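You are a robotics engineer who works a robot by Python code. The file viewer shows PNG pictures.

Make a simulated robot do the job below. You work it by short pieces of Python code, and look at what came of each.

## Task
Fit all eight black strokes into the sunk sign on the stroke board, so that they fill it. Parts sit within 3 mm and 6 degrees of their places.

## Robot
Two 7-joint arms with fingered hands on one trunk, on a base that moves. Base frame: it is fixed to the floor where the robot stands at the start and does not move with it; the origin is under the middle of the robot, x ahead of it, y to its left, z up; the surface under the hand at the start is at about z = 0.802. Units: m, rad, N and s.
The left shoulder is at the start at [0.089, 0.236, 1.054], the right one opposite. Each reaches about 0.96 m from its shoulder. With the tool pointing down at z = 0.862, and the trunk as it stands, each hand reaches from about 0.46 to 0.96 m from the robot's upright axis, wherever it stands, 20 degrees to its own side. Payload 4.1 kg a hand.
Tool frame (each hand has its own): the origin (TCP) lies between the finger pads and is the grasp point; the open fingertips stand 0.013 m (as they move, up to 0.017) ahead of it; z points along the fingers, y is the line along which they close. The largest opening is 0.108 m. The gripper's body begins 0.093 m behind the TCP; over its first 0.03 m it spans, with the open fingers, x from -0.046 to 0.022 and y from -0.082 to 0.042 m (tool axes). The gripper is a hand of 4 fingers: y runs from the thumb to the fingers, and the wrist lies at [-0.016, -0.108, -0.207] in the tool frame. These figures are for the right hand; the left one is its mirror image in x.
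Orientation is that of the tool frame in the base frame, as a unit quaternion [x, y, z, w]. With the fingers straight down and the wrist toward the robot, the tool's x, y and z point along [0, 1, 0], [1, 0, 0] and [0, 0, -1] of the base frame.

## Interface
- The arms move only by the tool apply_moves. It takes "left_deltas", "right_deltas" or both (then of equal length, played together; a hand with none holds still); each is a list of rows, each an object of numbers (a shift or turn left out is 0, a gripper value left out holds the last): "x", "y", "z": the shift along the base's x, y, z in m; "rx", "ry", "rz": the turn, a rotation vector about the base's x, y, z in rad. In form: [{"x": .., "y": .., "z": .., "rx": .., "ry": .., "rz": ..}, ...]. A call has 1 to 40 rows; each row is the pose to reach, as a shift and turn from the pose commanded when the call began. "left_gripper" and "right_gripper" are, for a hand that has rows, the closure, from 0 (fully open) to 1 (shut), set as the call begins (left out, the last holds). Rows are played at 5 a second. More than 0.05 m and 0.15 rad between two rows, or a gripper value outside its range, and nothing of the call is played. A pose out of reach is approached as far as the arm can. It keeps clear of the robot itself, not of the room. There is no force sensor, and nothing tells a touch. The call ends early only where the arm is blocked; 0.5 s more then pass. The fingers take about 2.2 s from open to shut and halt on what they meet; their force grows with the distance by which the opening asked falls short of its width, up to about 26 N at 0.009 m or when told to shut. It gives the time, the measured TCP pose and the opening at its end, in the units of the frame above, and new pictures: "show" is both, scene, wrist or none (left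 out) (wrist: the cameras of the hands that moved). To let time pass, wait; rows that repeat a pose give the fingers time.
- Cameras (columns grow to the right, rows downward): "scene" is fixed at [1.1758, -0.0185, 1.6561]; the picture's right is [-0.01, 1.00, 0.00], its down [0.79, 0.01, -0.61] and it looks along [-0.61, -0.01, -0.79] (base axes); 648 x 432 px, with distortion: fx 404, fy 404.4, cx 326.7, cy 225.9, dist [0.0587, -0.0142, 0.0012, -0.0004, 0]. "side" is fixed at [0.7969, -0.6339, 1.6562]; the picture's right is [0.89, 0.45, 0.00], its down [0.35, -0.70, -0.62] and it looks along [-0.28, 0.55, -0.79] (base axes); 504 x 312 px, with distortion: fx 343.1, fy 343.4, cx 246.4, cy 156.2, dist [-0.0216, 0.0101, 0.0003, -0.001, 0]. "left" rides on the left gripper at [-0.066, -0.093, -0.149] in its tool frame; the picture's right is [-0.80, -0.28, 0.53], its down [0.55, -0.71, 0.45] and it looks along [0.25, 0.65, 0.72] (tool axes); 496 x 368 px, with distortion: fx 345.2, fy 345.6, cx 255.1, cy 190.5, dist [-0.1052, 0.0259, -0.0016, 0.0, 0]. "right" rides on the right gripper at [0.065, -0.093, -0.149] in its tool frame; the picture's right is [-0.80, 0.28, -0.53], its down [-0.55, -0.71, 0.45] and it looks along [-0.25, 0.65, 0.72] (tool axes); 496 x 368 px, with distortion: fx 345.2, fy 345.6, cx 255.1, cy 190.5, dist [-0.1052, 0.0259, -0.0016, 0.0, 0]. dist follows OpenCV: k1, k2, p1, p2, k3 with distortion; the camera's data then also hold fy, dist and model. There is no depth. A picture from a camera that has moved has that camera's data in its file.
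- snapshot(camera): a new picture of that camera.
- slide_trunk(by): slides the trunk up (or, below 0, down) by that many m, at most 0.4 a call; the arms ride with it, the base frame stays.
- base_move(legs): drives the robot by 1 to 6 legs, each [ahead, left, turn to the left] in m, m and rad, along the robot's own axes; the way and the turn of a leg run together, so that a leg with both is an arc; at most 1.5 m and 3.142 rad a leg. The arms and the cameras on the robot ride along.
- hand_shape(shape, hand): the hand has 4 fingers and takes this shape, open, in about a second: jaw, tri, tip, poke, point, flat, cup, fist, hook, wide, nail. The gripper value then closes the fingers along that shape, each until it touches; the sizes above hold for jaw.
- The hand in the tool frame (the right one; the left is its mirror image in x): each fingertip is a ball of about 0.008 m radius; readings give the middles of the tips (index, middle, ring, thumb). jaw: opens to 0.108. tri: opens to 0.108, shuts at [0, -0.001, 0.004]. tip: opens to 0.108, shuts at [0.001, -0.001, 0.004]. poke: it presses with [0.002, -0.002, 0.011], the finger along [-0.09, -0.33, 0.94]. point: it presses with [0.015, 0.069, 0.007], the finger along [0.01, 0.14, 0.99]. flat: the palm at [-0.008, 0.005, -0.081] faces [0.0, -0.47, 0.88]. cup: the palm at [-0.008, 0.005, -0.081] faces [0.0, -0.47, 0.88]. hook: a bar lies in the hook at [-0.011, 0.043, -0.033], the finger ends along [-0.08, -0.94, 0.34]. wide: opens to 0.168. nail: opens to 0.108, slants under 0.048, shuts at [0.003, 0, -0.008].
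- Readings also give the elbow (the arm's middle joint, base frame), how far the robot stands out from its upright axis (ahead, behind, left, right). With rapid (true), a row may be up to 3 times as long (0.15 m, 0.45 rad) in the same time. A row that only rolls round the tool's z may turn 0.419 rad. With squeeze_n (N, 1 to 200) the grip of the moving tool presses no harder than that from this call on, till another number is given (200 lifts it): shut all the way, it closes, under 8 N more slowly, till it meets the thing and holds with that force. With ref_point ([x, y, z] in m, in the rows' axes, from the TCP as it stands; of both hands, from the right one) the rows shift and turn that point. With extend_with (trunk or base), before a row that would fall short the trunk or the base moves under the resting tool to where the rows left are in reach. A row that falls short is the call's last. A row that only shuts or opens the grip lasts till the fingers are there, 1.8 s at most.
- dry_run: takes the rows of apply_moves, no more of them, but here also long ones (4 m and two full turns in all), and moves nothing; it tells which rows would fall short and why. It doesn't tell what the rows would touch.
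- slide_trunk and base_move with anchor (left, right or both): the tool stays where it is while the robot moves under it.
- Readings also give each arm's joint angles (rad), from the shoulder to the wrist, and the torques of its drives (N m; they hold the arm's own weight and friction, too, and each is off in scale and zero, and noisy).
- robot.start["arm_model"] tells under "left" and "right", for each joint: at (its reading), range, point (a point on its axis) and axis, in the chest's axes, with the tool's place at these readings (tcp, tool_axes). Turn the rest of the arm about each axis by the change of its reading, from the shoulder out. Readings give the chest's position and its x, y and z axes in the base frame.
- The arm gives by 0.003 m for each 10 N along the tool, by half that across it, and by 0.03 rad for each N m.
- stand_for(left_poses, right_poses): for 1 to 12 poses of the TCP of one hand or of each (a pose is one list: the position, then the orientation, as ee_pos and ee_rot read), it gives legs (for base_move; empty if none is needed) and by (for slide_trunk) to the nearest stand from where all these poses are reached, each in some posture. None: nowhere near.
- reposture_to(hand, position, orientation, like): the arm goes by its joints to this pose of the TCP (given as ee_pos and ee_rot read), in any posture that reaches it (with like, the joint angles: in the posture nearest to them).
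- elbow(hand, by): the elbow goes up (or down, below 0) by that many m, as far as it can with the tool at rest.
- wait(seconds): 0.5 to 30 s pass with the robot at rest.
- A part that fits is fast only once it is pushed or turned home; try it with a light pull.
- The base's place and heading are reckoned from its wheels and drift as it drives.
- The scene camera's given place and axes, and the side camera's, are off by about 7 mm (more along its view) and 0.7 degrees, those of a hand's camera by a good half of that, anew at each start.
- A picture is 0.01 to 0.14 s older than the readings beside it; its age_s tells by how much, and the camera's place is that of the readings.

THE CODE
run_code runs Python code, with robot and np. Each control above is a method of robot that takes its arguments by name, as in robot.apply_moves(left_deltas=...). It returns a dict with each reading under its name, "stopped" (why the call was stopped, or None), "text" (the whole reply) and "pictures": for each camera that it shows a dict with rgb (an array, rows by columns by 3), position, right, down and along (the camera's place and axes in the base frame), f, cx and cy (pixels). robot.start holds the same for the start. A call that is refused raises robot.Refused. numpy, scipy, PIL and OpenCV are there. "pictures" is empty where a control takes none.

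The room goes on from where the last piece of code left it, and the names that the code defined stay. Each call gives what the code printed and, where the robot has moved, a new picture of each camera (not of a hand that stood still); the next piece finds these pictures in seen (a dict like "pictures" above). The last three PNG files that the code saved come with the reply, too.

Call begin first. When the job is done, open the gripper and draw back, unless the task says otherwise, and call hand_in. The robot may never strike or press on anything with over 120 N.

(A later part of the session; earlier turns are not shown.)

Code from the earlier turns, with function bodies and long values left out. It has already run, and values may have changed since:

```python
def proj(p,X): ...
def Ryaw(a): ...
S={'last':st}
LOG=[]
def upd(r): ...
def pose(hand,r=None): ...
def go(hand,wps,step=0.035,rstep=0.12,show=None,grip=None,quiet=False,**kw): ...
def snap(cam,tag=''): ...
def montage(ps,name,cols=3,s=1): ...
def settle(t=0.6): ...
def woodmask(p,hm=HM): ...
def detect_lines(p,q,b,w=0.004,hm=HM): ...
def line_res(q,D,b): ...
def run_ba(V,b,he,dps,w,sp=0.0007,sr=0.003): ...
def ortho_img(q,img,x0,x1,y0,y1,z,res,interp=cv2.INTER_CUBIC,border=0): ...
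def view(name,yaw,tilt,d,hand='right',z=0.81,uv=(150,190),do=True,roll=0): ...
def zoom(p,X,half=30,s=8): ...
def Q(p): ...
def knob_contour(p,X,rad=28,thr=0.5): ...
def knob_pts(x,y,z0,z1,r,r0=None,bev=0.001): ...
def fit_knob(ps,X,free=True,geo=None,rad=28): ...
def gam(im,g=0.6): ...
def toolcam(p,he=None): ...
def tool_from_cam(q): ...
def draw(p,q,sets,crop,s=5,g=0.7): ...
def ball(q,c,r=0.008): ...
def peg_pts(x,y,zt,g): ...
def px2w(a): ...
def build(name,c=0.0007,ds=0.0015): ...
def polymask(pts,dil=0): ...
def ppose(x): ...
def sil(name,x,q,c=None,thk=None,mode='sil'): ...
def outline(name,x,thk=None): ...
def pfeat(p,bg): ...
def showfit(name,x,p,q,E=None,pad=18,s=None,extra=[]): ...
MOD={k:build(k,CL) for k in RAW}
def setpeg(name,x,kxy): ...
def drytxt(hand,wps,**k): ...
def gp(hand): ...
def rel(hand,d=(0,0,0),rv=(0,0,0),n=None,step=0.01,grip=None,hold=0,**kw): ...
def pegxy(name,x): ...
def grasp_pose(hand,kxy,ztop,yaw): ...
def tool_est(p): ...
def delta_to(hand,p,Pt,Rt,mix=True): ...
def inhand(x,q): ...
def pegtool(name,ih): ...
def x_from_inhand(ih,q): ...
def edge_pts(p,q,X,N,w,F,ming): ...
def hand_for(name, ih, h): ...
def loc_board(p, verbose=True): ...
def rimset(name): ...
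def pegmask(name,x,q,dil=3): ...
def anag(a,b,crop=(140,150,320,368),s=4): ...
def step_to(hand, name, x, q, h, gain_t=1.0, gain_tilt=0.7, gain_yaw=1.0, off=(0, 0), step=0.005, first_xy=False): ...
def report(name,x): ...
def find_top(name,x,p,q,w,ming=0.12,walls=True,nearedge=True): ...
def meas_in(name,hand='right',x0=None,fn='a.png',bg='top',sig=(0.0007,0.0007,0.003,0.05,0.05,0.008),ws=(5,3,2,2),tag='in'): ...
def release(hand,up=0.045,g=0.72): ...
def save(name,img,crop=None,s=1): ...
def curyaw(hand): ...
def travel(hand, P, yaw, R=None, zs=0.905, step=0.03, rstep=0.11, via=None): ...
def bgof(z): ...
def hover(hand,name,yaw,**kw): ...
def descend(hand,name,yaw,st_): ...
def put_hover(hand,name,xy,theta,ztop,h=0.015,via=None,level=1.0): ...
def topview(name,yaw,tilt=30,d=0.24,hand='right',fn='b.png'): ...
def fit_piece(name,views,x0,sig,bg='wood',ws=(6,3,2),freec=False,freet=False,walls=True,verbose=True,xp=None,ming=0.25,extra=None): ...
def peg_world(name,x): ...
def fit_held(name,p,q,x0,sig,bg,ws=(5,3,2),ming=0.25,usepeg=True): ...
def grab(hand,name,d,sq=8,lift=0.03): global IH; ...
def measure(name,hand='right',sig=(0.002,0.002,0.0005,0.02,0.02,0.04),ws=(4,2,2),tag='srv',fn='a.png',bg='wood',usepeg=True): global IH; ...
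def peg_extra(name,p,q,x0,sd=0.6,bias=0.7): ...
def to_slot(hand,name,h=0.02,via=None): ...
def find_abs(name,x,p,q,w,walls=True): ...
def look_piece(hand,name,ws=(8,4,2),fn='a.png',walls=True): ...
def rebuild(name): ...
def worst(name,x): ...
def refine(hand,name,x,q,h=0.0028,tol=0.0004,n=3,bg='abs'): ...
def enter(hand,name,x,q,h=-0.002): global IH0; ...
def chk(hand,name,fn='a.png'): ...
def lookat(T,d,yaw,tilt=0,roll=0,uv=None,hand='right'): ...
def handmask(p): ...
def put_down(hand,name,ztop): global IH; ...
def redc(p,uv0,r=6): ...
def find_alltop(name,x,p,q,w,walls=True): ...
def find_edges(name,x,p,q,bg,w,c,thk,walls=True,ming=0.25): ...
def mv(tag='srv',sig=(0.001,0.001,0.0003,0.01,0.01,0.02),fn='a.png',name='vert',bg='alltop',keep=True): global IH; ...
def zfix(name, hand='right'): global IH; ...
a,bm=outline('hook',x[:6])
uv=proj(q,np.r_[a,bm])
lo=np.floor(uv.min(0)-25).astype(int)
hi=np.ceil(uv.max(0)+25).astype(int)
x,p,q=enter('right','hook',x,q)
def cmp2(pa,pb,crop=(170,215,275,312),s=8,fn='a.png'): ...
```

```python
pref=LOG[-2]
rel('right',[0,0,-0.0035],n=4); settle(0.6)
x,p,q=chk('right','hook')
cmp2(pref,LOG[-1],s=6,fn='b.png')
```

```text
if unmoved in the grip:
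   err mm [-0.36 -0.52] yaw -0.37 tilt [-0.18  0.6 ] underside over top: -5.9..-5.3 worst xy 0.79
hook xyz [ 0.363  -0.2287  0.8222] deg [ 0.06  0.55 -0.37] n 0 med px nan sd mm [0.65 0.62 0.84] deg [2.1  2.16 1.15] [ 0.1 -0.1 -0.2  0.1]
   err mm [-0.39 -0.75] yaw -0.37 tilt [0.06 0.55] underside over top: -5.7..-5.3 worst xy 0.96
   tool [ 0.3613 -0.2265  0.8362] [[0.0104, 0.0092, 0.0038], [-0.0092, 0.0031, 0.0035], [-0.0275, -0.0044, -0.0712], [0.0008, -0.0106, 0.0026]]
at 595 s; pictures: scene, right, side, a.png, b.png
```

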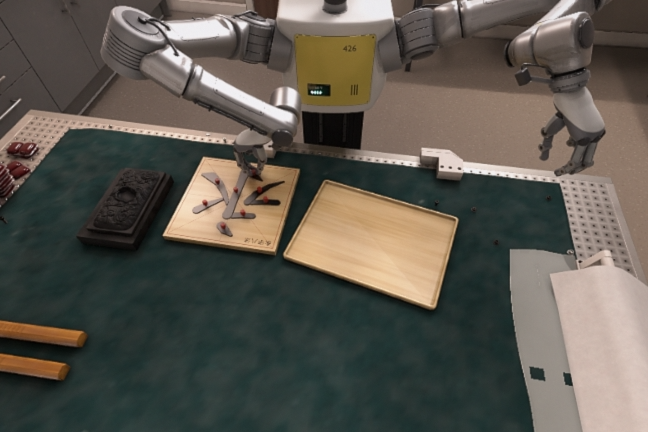

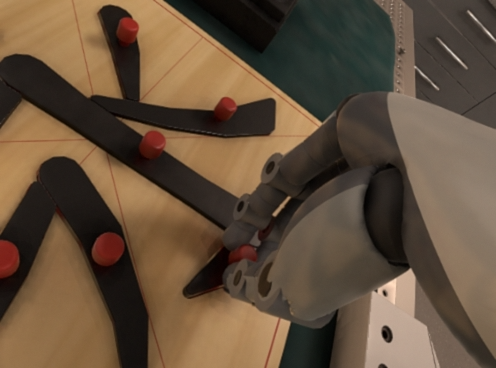

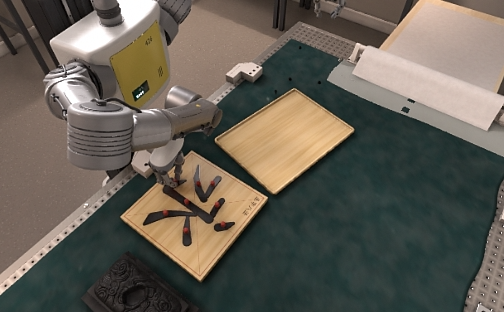

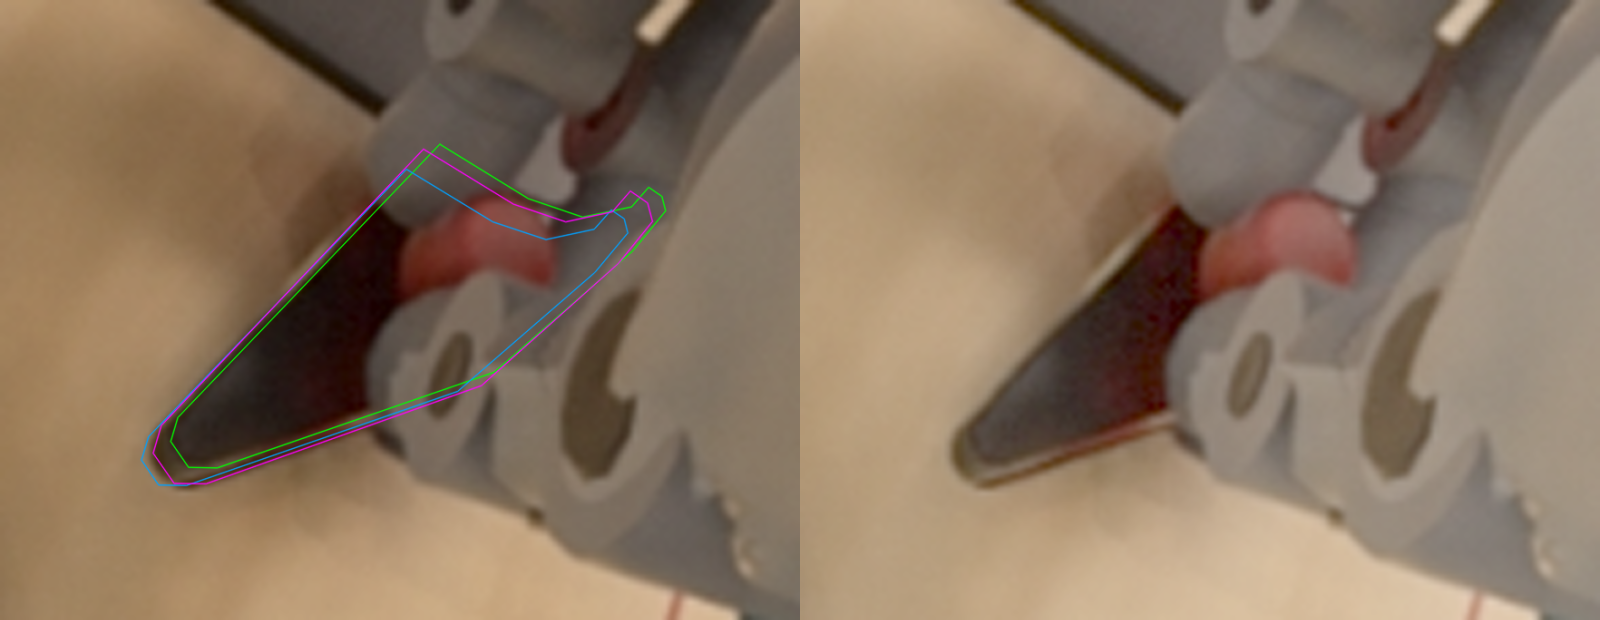

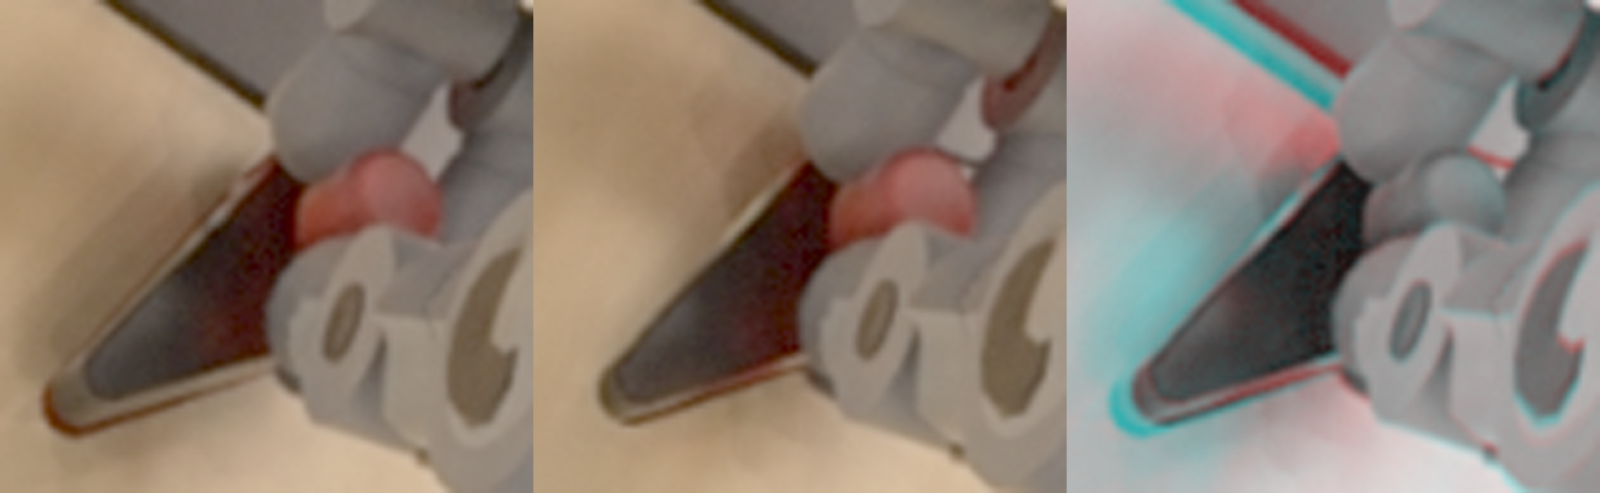

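```python
rel('right',[0.0002,0.0003,-0.0011],n=2); settle(0.5)
release('right',0.07)
x,p,q=meas_in('hook',x0=np.r_[MOD['hook']['cen'],0.8217,0,0,0],ws=(3,2,2))
```

```text
open 0.029 [[0.0092, 0.0227, 0.0048], [-0.0091, 0.0231, 0.0041], [-0.0275, -0.0071, -0.0601], [-0.0016, -0.0233, 0.0023]]
hook xyz [ 0.3626 -0.2276  0.8237] deg [-0.38 -0.51  0.24] n 27 med px 0.20 sd mm [0.37 0.49 1.45] deg [1.98 2.35 0.33] 
   err mm [-0.79  0.35] yaw 0.24 tilt [-0.38 -0.51] underside over top: -4.1..-3.8 worst xy 0.91
   tool [ 0.3605 -0.2239  0.9048] yaw -98.79 [[0.0092, 0.0227, 0.0048], [-0.0089, 0.022, 0.0035], [-0.0275, -0.0071, -0.0601], [-0.0016, -0.0233, 0.0023]]
at 601 s; pictures: scene, right, side, a.png
```

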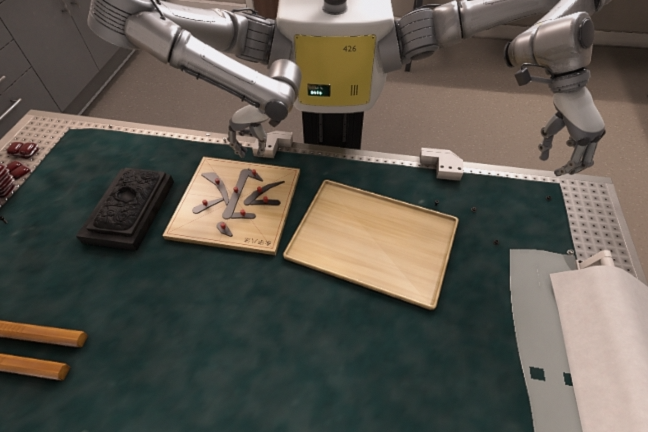

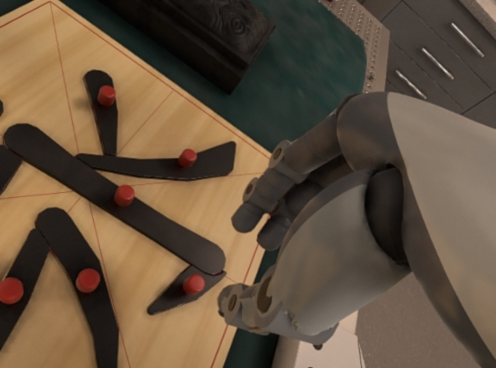

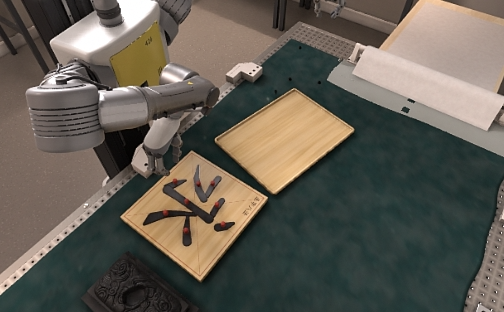

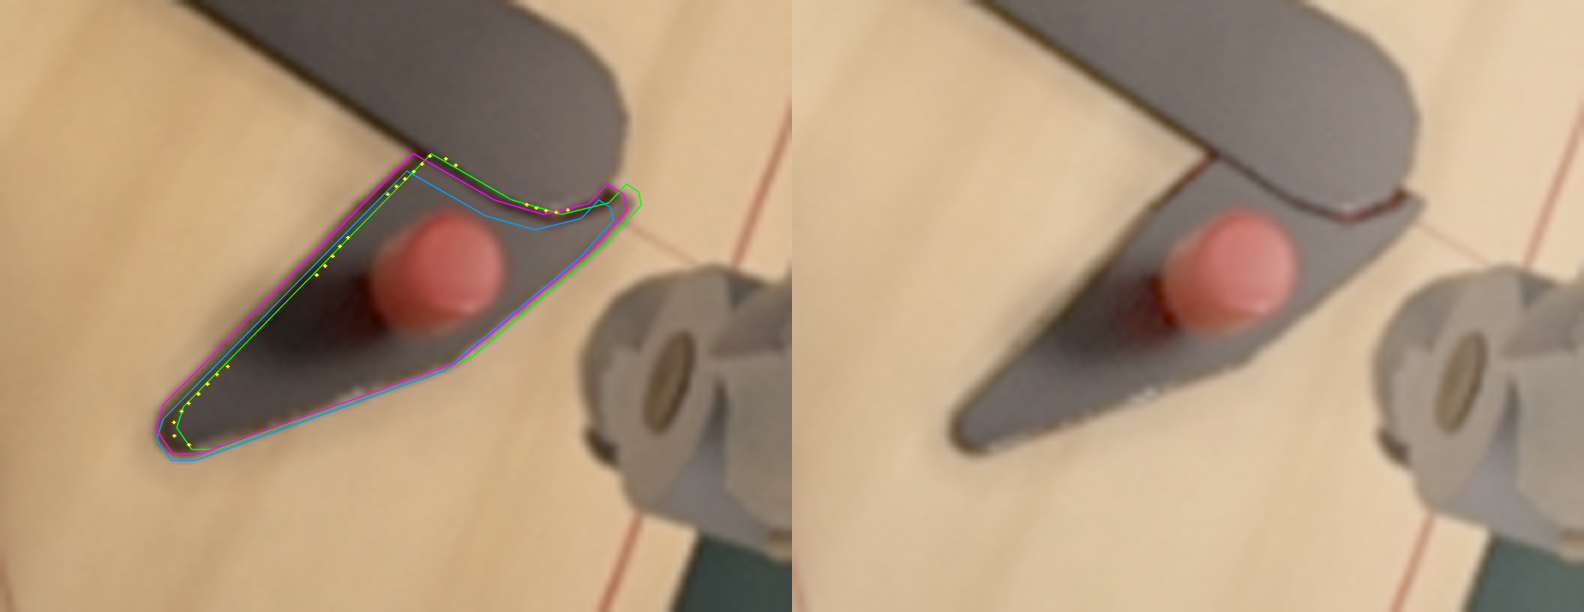

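```python
views=[((0.42,-0.255,0.82),0.30,-80,-5,(130,200)),((0.44,-0.27,0.815),0.33,-70,30,None),((0.44,-0.27,0.815),0.33,-35,25,None),((0.44,-0.27,0.82),0.33,0,0,(140,190)),((0.44,-0.27,0.82),0.33,35,0,(140,190))]
VW=[]
for T,d,yw,tl,uv in views:
    P,R,dn=lookat(T,d,yw,tl,uv=uv); VW.append((P,R))
    print(np.round(P,3),np.round(dn,2),drytxt('right',[(P,R)])[:200])
print(pose('right')[0])
```

```text
[ 0.337 -0.203  0.926] [ 0.12 -0.56 -0.82] every row is in reach
[ 0.377 -0.283  0.969] [ 0.01 -0.05 -1.  ] every row is in reach
[ 0.384 -0.309  0.967] [ 0.11 -0.08 -0.99] every row is in reach
[ 0.359 -0.341  0.951] [ 0.53  0.02 -0.85] right hand would fall short: row 3, 4, 5, 6, 7 (row 3: joint 3, 4 at its end (1 is at the shoulder); short by 0.006 m and 0.087 rad; another posture of the arm reaches the last pose; with extend_with 
[ 0.414 -0.375  0.951] [ 0.42  0.32 -0.85] right hand would fall short: row 4, 5, 6, 7, 10 (row 4: joint 3, 4 at its end (1 is at the shoulder); short by 0.004 m and 0.052 rad; another posture of the arm reaches the last pose; with extend_with
[ 0.3584 -0.2242  0.905 ]
at 601 s; pictures: scene, side
```

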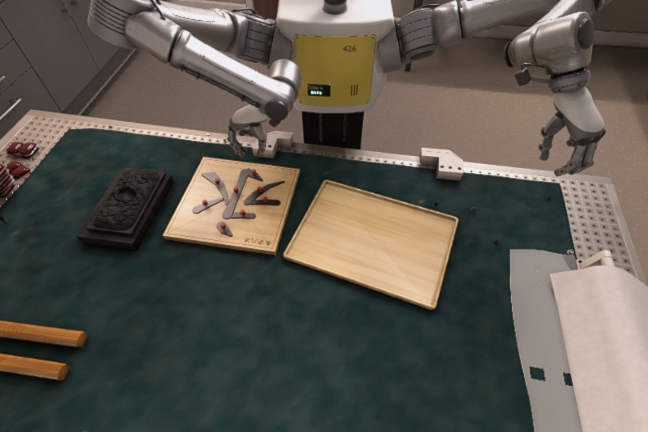

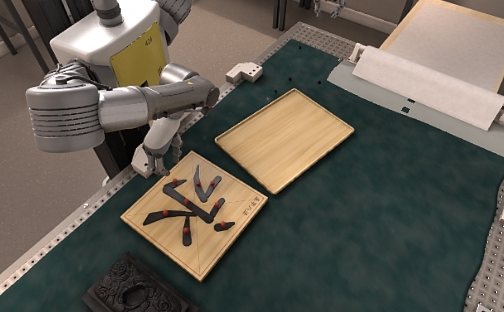

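```python
FV=[]; ims=[]
for P,R in VW[:3]:
    go('right',[(P,R)],step=0.025,rstep=0.1); settle(0.8)
    p=snap('right','final'); q=loc_board(p); FV.append((p,q))
    sets=[(outline(k,np.r_[MOD[k]['cen'],0.8217,0,0,0])[0],(0,255,0),'l') for k in MOD]
    uv=proj(q,np.concatenate([s_[0] for s_ in sets])); lo=np.floor(uv.min(0)-12).astype(int); hi=np.ceil(uv.max(0)+12).astype(int)
    ims.append([draw(p,q,sets,np.r_[lo,hi],3,0.6),draw(p,q,[],np.r_[lo,hi],3,0.6)])
for im,fn in zip(ims,('a.png','b.png','c.png')): montage(im,fn,cols=2)
```

```text
go right at [ 0.3389 -0.2037  0.9257] yaw -79.8 err mm [-1.8  0.4  0.1] deg [ 0.37  0.39 -0.24] w 0.0291 stopped None
board fix [ 1.1 -0.4  0.4  0.8 -1.8 -0.1] n 159 [27 39 12  0 11 46  5 19] med mm 0.05 sd [0.07 0.09 0.15 0.47 0.4  0.28]
go right at [ 0.3778 -0.2832  0.9702] yaw -69.8 err mm [-1.2  0.4 -1.3] deg [-0.49 -0.05 -0.14] w 0.0291 stopped None
board fix [-0.1  0.8 -0.7 -1.4 -1.4 -1.2] n 182 [30 28 19 14 19 48  5 19] med mm 0.03 sd [0.12 0.13 0.09 0.68 0.7  0.19]
go right at [ 0.3833 -0.3095  0.9663] yaw -35.5 err mm [1.2 0.3 1.1] deg [-0.11  0.08  0.54] w 0.0291 stopped None
board fix [ 0.4  0.1 -1.3 -0.8 -1.9  0.2] n 181 [47 10 32  3 30 43  6 10] med mm 0.04 sd [0.12 0.12 0.11 0.62 0.69 0.24]
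at 609 s; pictures: scene, right, side, a.png, b.png, c.png
```

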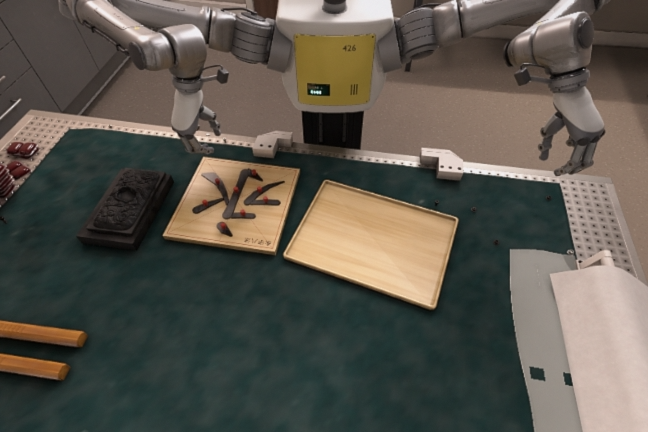

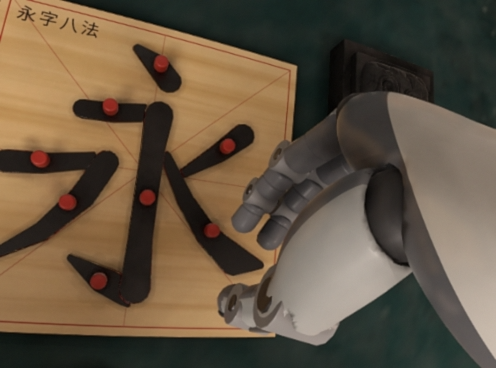

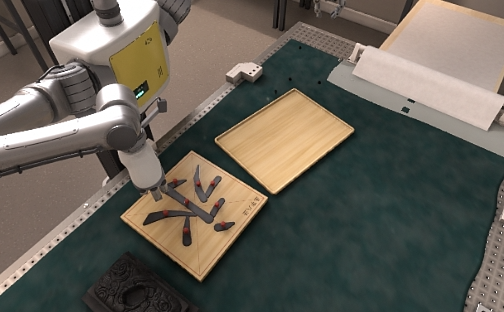

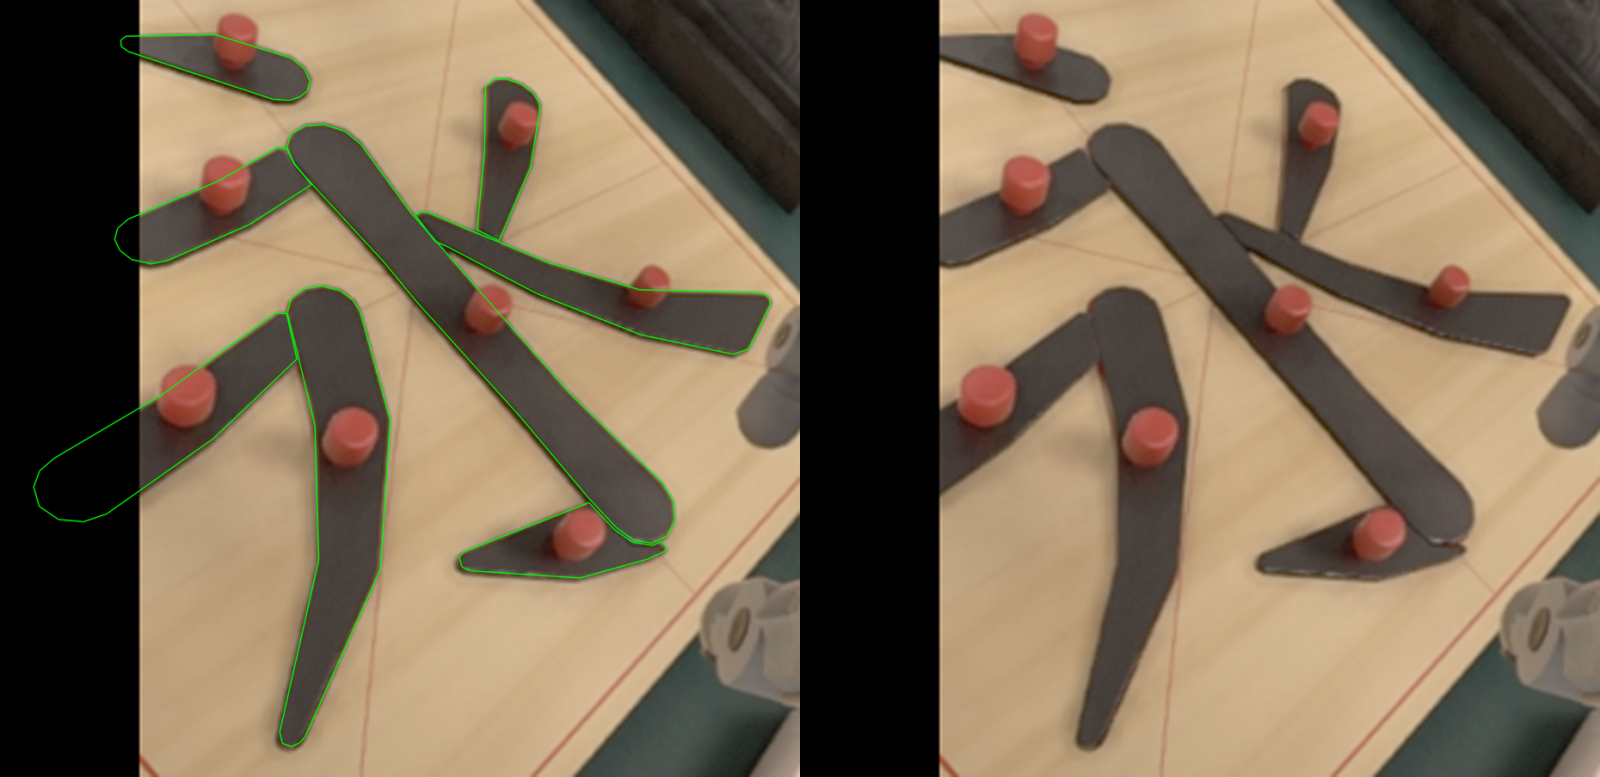

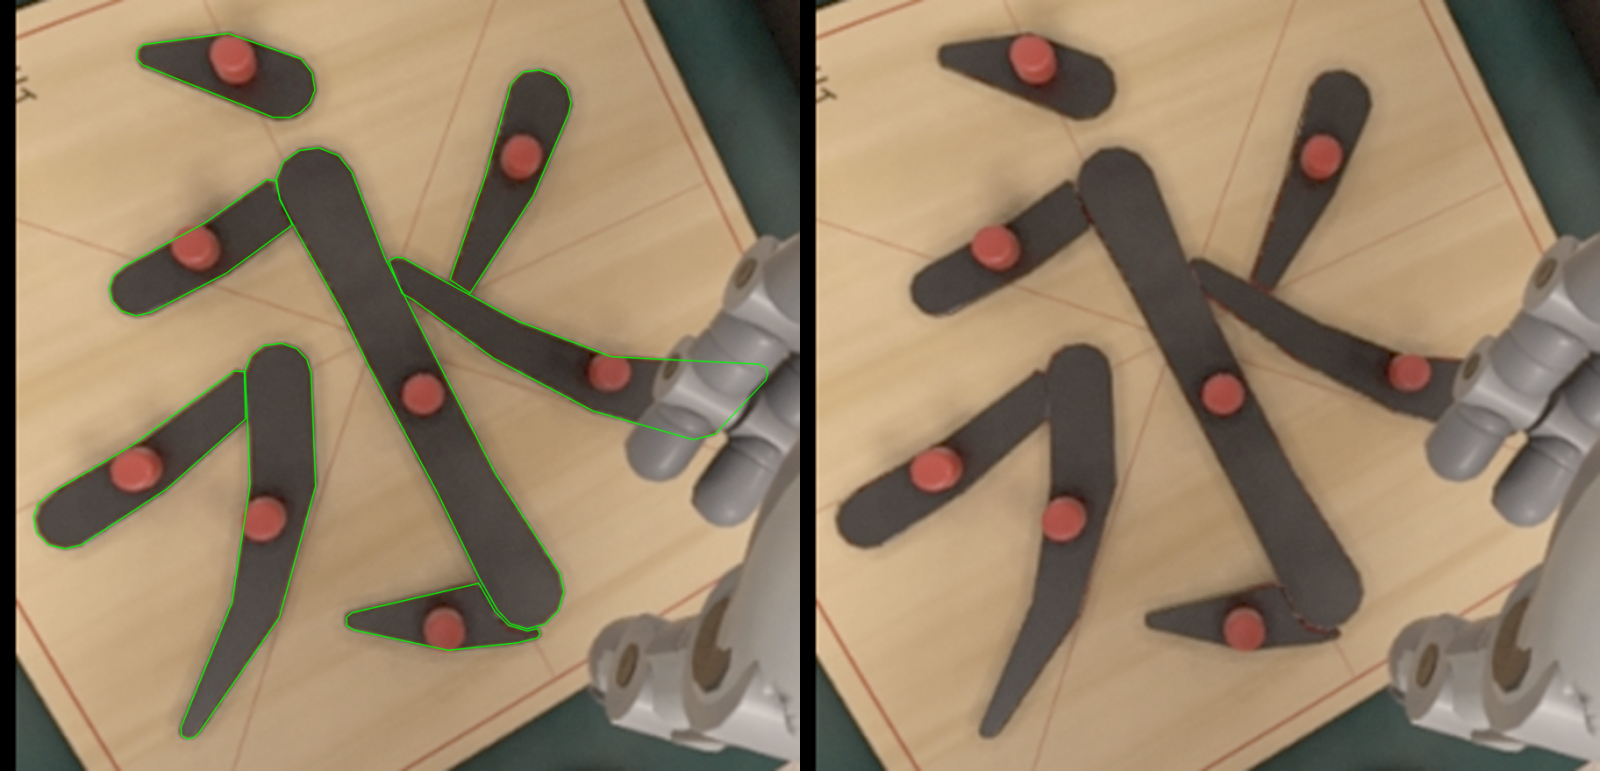

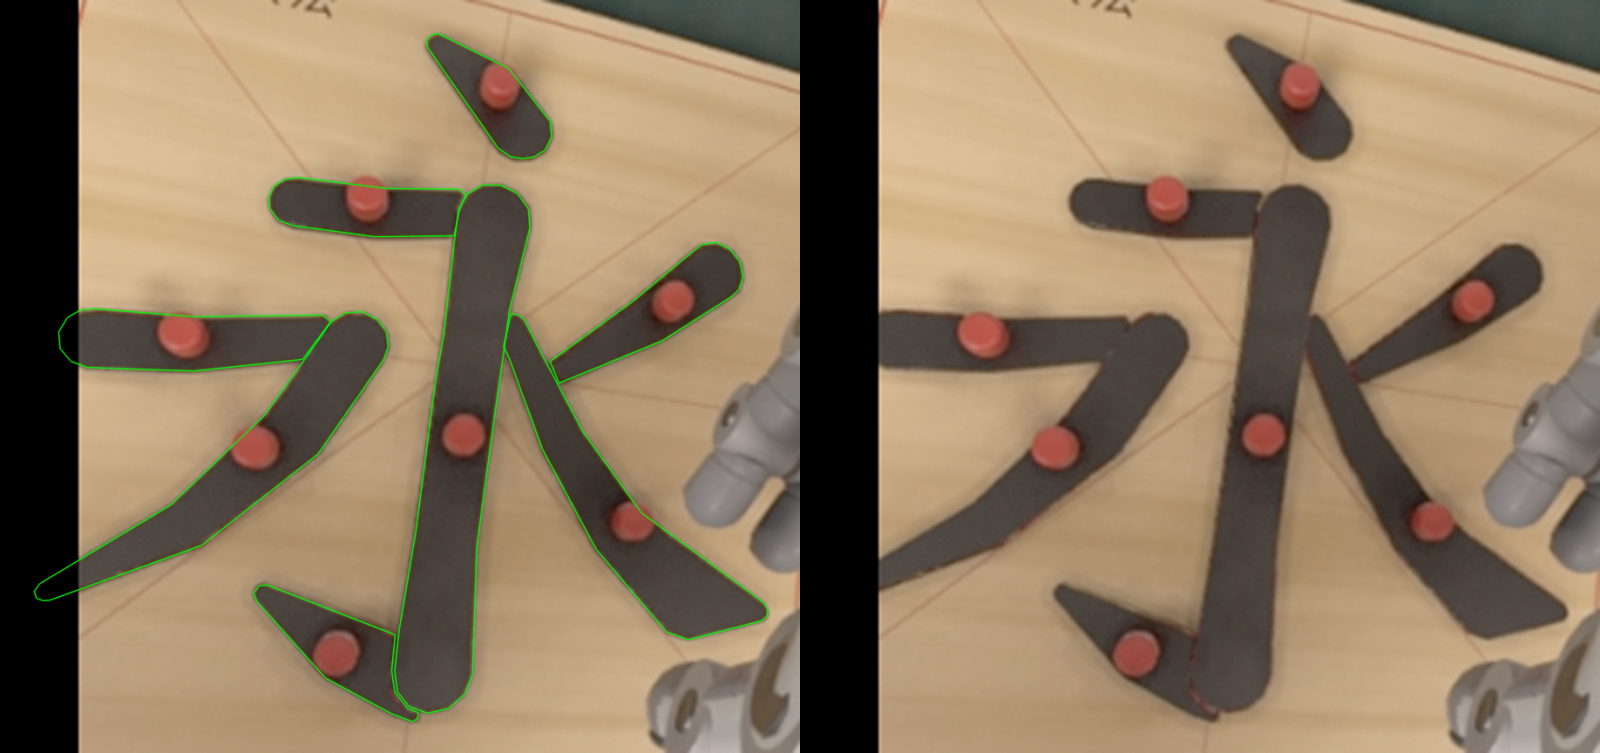

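```python
pin=[l for l in LOG if l['tag']=='in'][-1]
allv=[pin]+[p for p,q in FV]
for k in MOD:
    c=MOD[k]['cen']+MOD[k].get('peg',np.zeros(2)); X=np.r_[c,0.833]
    ps=[]
    for p in allv:
        uv=proj(Q(p),X[None])[0]
        if 20<uv[0]<260 and 20<uv[1]<350: ps.append(p)
    try:
        xx,e=fit_knob(ps,X,rad=20)
        print(k,len(ps),'xy err mm',np.round((xx[:2]-c)*1e3,1),'z',np.round(xx[2:4],4),'r',np.round(xx[4:]*1e3,1),'rms %.2f'%e)
    except Exception as ex: print(k,'fail',ex)
for k in MOD:
    x0=np.r_[MOD[k]['cen'],0.8217,0,0,0]
    xx,E=fit_piece(k,[(p,Q(p)) for p in allv],x0,[0.002,0.002,0.003,0.05,0.05,0.03],bg='wood',ws=(3,2,2),walls=False)
    report(k,xx)
```

```text
vert 4 xy err mm [0.2 0.3] z [0.8258 0.8375] r [6.7 5.2] rms 0.30
horiz 3 xy err mm [-1.  0.] z [0.8252 0.8383] r [6.6 5.2] rms 0.29
rise 2 xy err mm [-0.5 -0.5] z [0.8277 0.8384] r [6.5 6.1] rms 0.20
long 4 xy err mm [-0.2 -0.4] z [0.8276 0.8384] r [6.5 5.9] rms 0.36
hook 4 xy err mm [0.1 0.2] z [0.8376 0.8246] r [4.8 6.5] rms 0.33
press 4 xy err mm [-0.9 -0.3] z [0.8266 0.8382] r [6.5 6.1] rms 0.45
short 4 xy err mm [-0.4 -0.3] z [0.8262 0.8394] r [6.5 5.3] rms 0.47
dot 3 xy err mm [-0.3 -0.7] z [0.8246 0.8381] r [6.5 5.5] rms 0.40
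vert xyz [ 0.4303 -0.2686  0.8226] deg [ 4.57 -1.06 -0.15] n 675 med px 0.12 sd mm [0.09 0.06 0.1 ] deg [0.6  0.13 0.04] 
   err mm [-0.16 -0.22] yaw -0.15 tilt [ 4.57 -1.06] underside over top: -6.5..-3.7 worst xy 0.69
horiz xyz [ 0.51   -0.2399  0.82  ] deg [ 1.45 -8.56  0.57] n 196 med px 0.17 sd mm [0.15 0.16 0.35] deg [0.97 0.97 0.26] 
   err mm [0.1  0.27] yaw 0.57 tilt [ 1.45 -8.56] underside over top: -9.6..-5.6 worst xy 1.77
rise xyz [ 0.464  -0.1857  0.8224] deg [ 2.37 -7.53  0.09] n 284 med px 0.21 sd mm [0.07 0.31 0.41] deg [1.09 0.9  0.15] 
   err mm [-0.55 -0.92] yaw 0.09 tilt [ 2.37 -7.53] underside over top: -7.5..-2.7 worst xy 0.89
long xyz [ 0.4285 -0.2037  0.8226] deg [ 1.33 -0.46 -0.14] n 598 med px 0.27 sd mm [0.07 0.09 0.19] deg [0.55 0.42 0.05] 
   err mm [-0.06 -0.1 ] yaw -0.14 tilt [ 1.33 -0.46] underside over top: -5.8..-4.0 worst xy 0.24
hook xyz [ 0.3634 -0.2282  0.8244] deg [ 2.16  0.02 -0.27] n 268 med px 0.32 sd mm [0.17 0.12 0.27] deg [0.96 1.04 0.15] 
   err mm [ 0.02 -0.25] yaw -0.27 tilt [2.16 0.02] underside over top: -4.1..-2.3 worst xy 0.20
press xyz [ 0.3988 -0.3261  0.8211] deg [-1.44 -1.46  0.13] n 409 med px 0.11 sd mm [0.16 0.17 0.15] deg [0.56 0.42 0.12] 
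   err mm [-0.82 -0.75] yaw 0.13 tilt [-1.44 -1.46] underside over top: -7.4..-5.7 worst xy 1.20
short xyz [ 0.4761 -0.3415  0.8239] deg [ 0.4   3.74 -0.14] n 393 med px 0.20 sd mm [0.12 0.21 0.25] deg [0.55 0.6  0.11] 
   err mm [-0.01 -0.07] yaw -0.14 tilt [0.4  3.74] underside over top: -5.7..-1.7 worst xy 0.67
dot xyz [ 0.5536 -0.2837  0.821 ] deg [-4.12 -3.88  0.21] n 176 med px 0.20 sd mm [0.22 0.15 0.28] deg [1.05 1.36 0.39] 
   err mm [ 0.38 -0.43] yaw 0.21 tilt [-4.12 -3.88] underside over top: -7.8..-5.4 worst xy 1.49
at 609 s; pictures: none, as the robot has not moved
```

```python
P1,R1=pose('right')
wps=[(P1+[0.02,-0.02,0.05],R1),(np.array([0.55,-0.48,1.04]),Ryaw(-20))]
t=drytxt('right',wps); print(t[:300])
if t.startswith('every'):
    go('right',wps,step=0.025,rstep=0.1)
    r=upd(robot.apply_moves(left_deltas=[{'x':0.0}]*3,right_deltas=[{'x':0.0}]*3,left_gripper=0.0,right_gripper=0.0)); settle(2.5)
    print(S['last']['left_gripper_width'],S['last']['right_gripper_width'],S['last']['right_ee_pos'],S['last']['left_ee_pos'])
    ps=snap('scene','end'); pd=snap('side','end')
    s0=robot.start['pictures']
    def ov(a,b):
        ga=a.mean(2); gb=b.mean(2); return np.clip(np.dstack([ga,gb,gb])*1.3,0,255).astype(np.uint8)
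    montage([s0['scene']['rgb'],ps['rgb'],ov(s0['scene']['rgb'],ps['rgb'])],'a.png',cols=2,s=1.3)
    montage([s0['side']['rgb'],pd['rgb'],ov(s0['side']['rgb'],pd['rgb'])],'b.png',cols=2,s=1.5)
```

```text
every row is in reach
go right at [ 0.551  -0.4805  1.0383] yaw -20.2 err mm [-1.   0.5  1.7] deg [0.25 0.04 0.2 ] w 0.0291 stopped None
0.1047 0.1039 [0.5509, -0.4805, 1.0382] [0.5524, 0.4518, 1.0492]
at 617 s; pictures: scene, right, left, side, a.png, b.png
```

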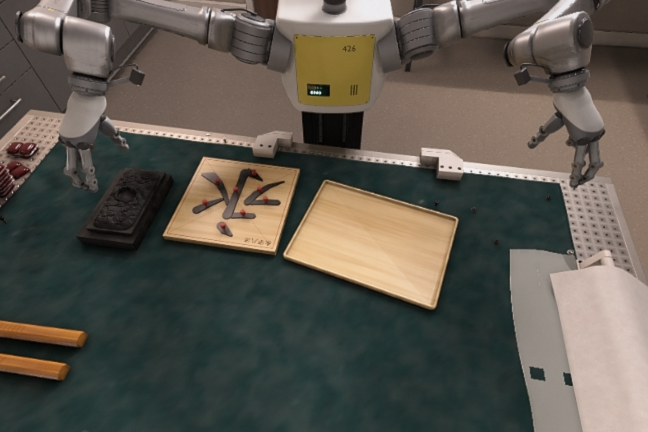

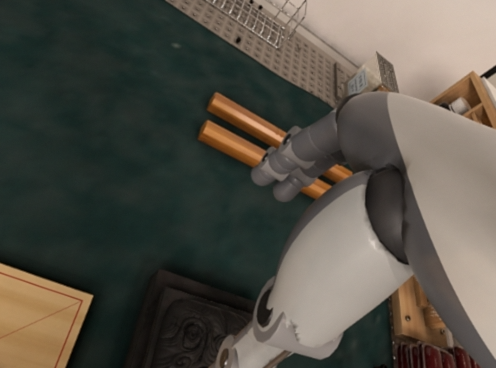

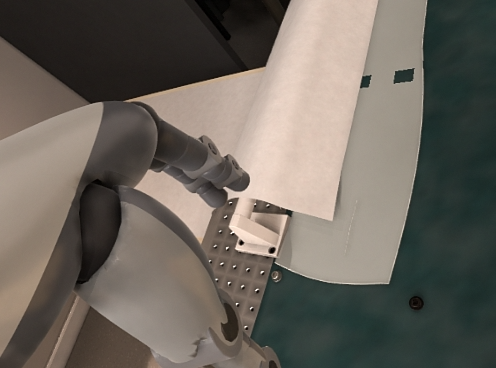

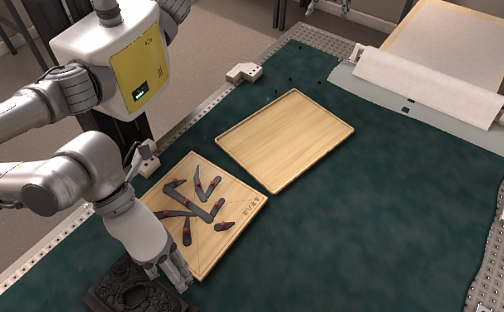

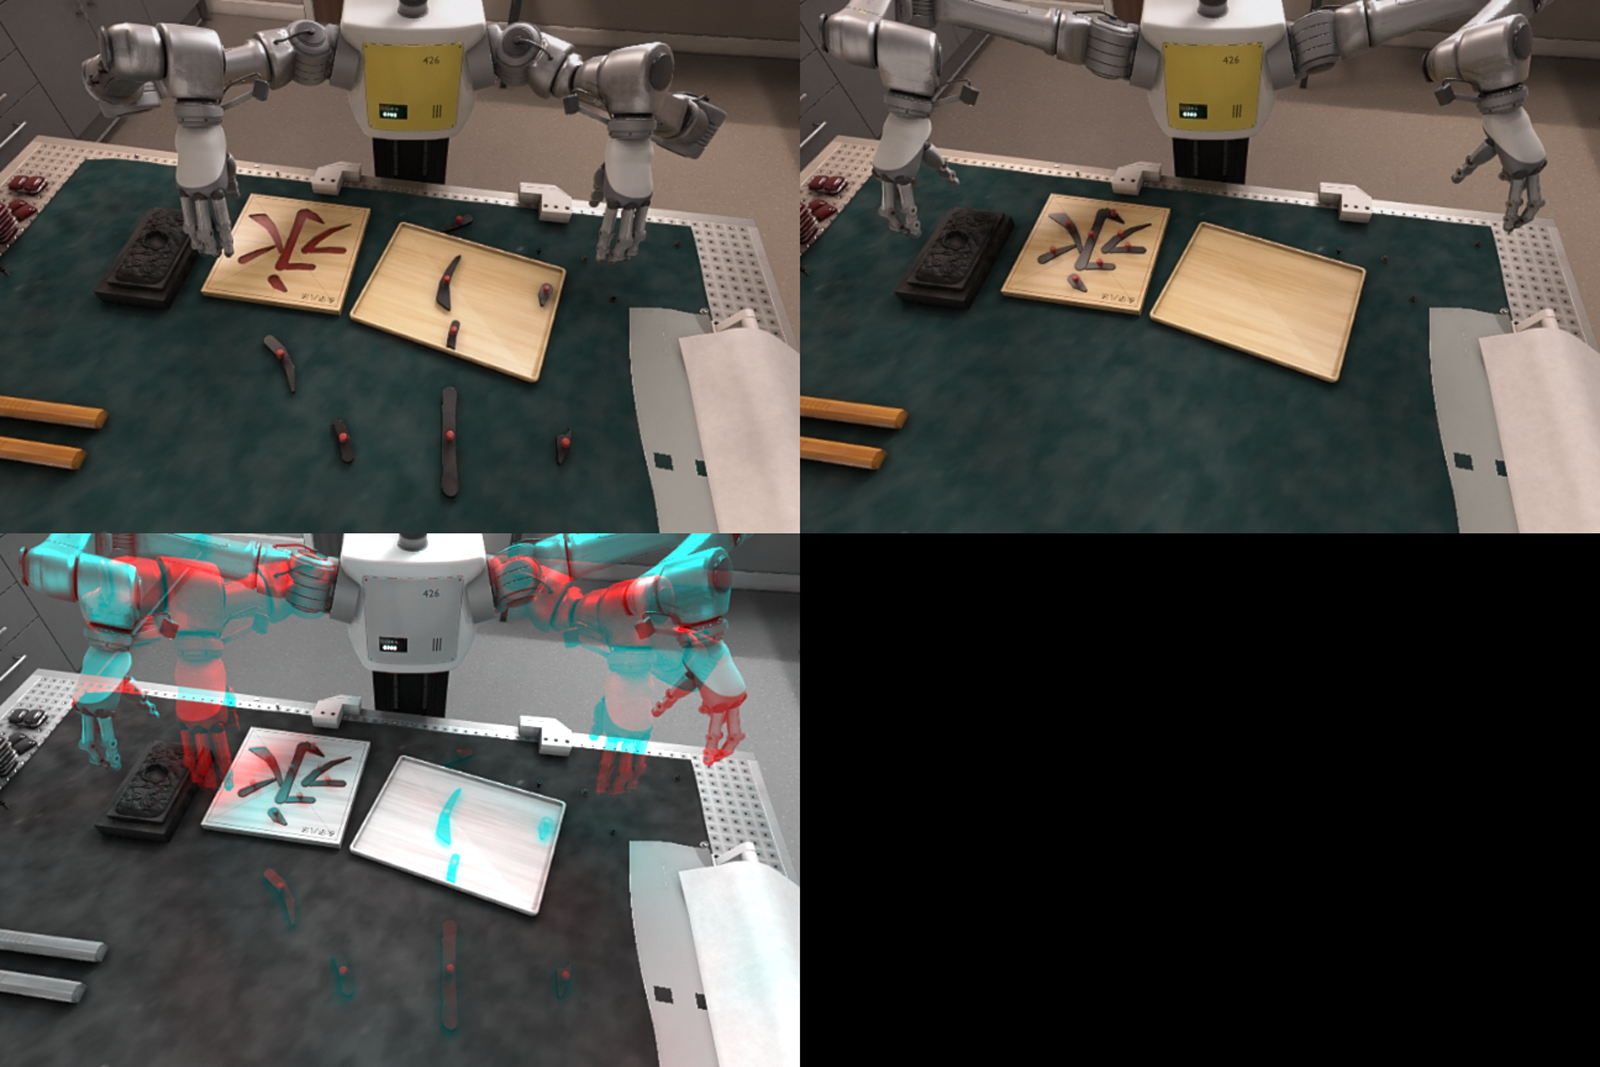

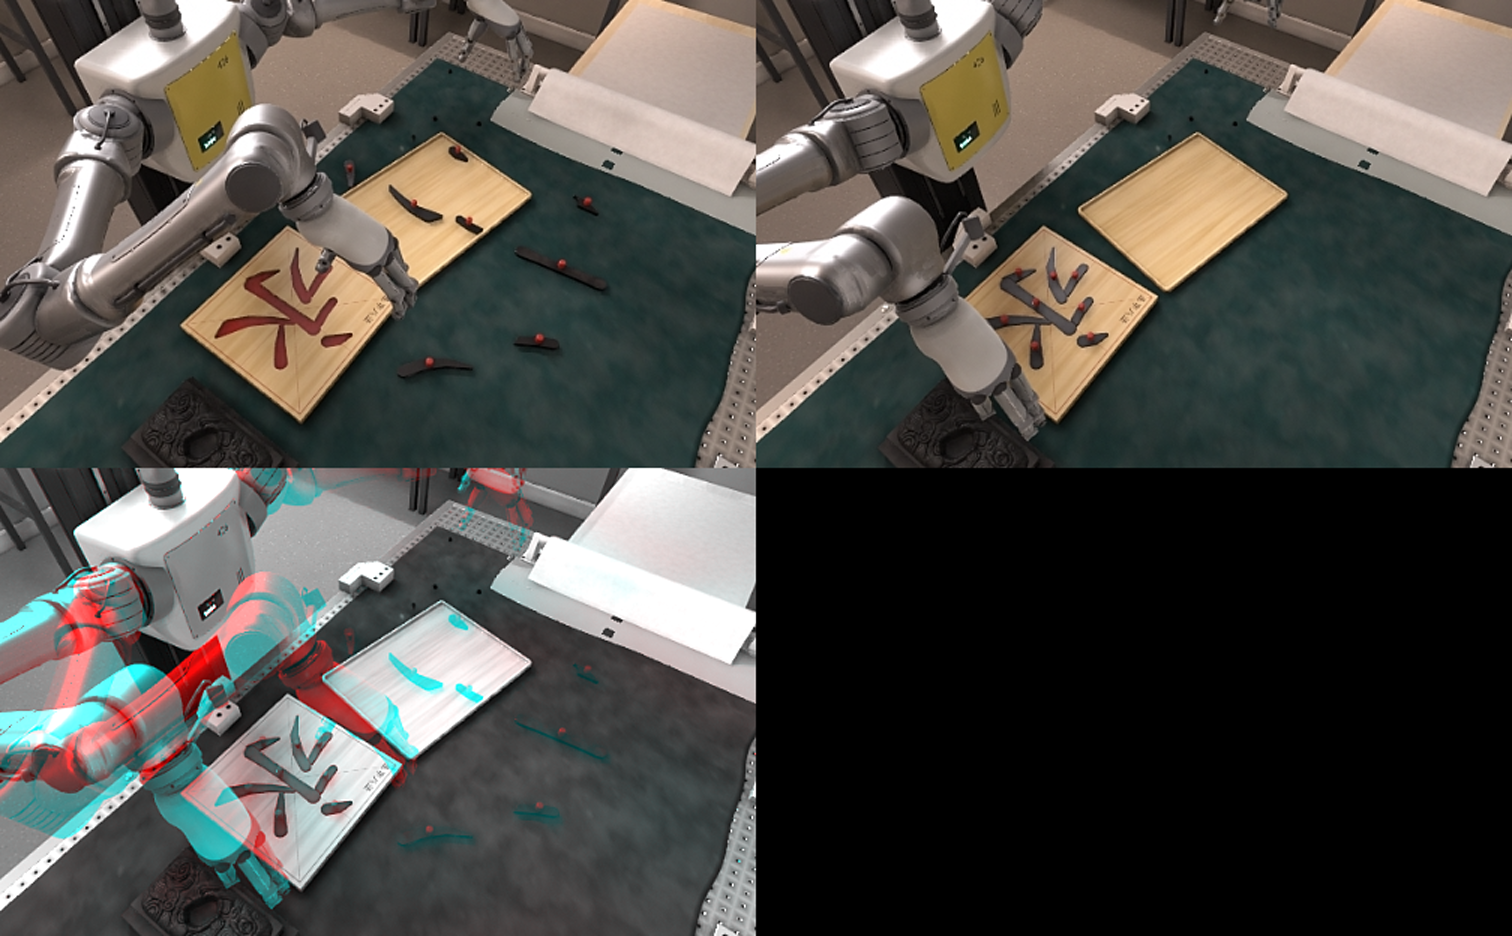

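Request:
hand_in()

```text
Handed in.
```

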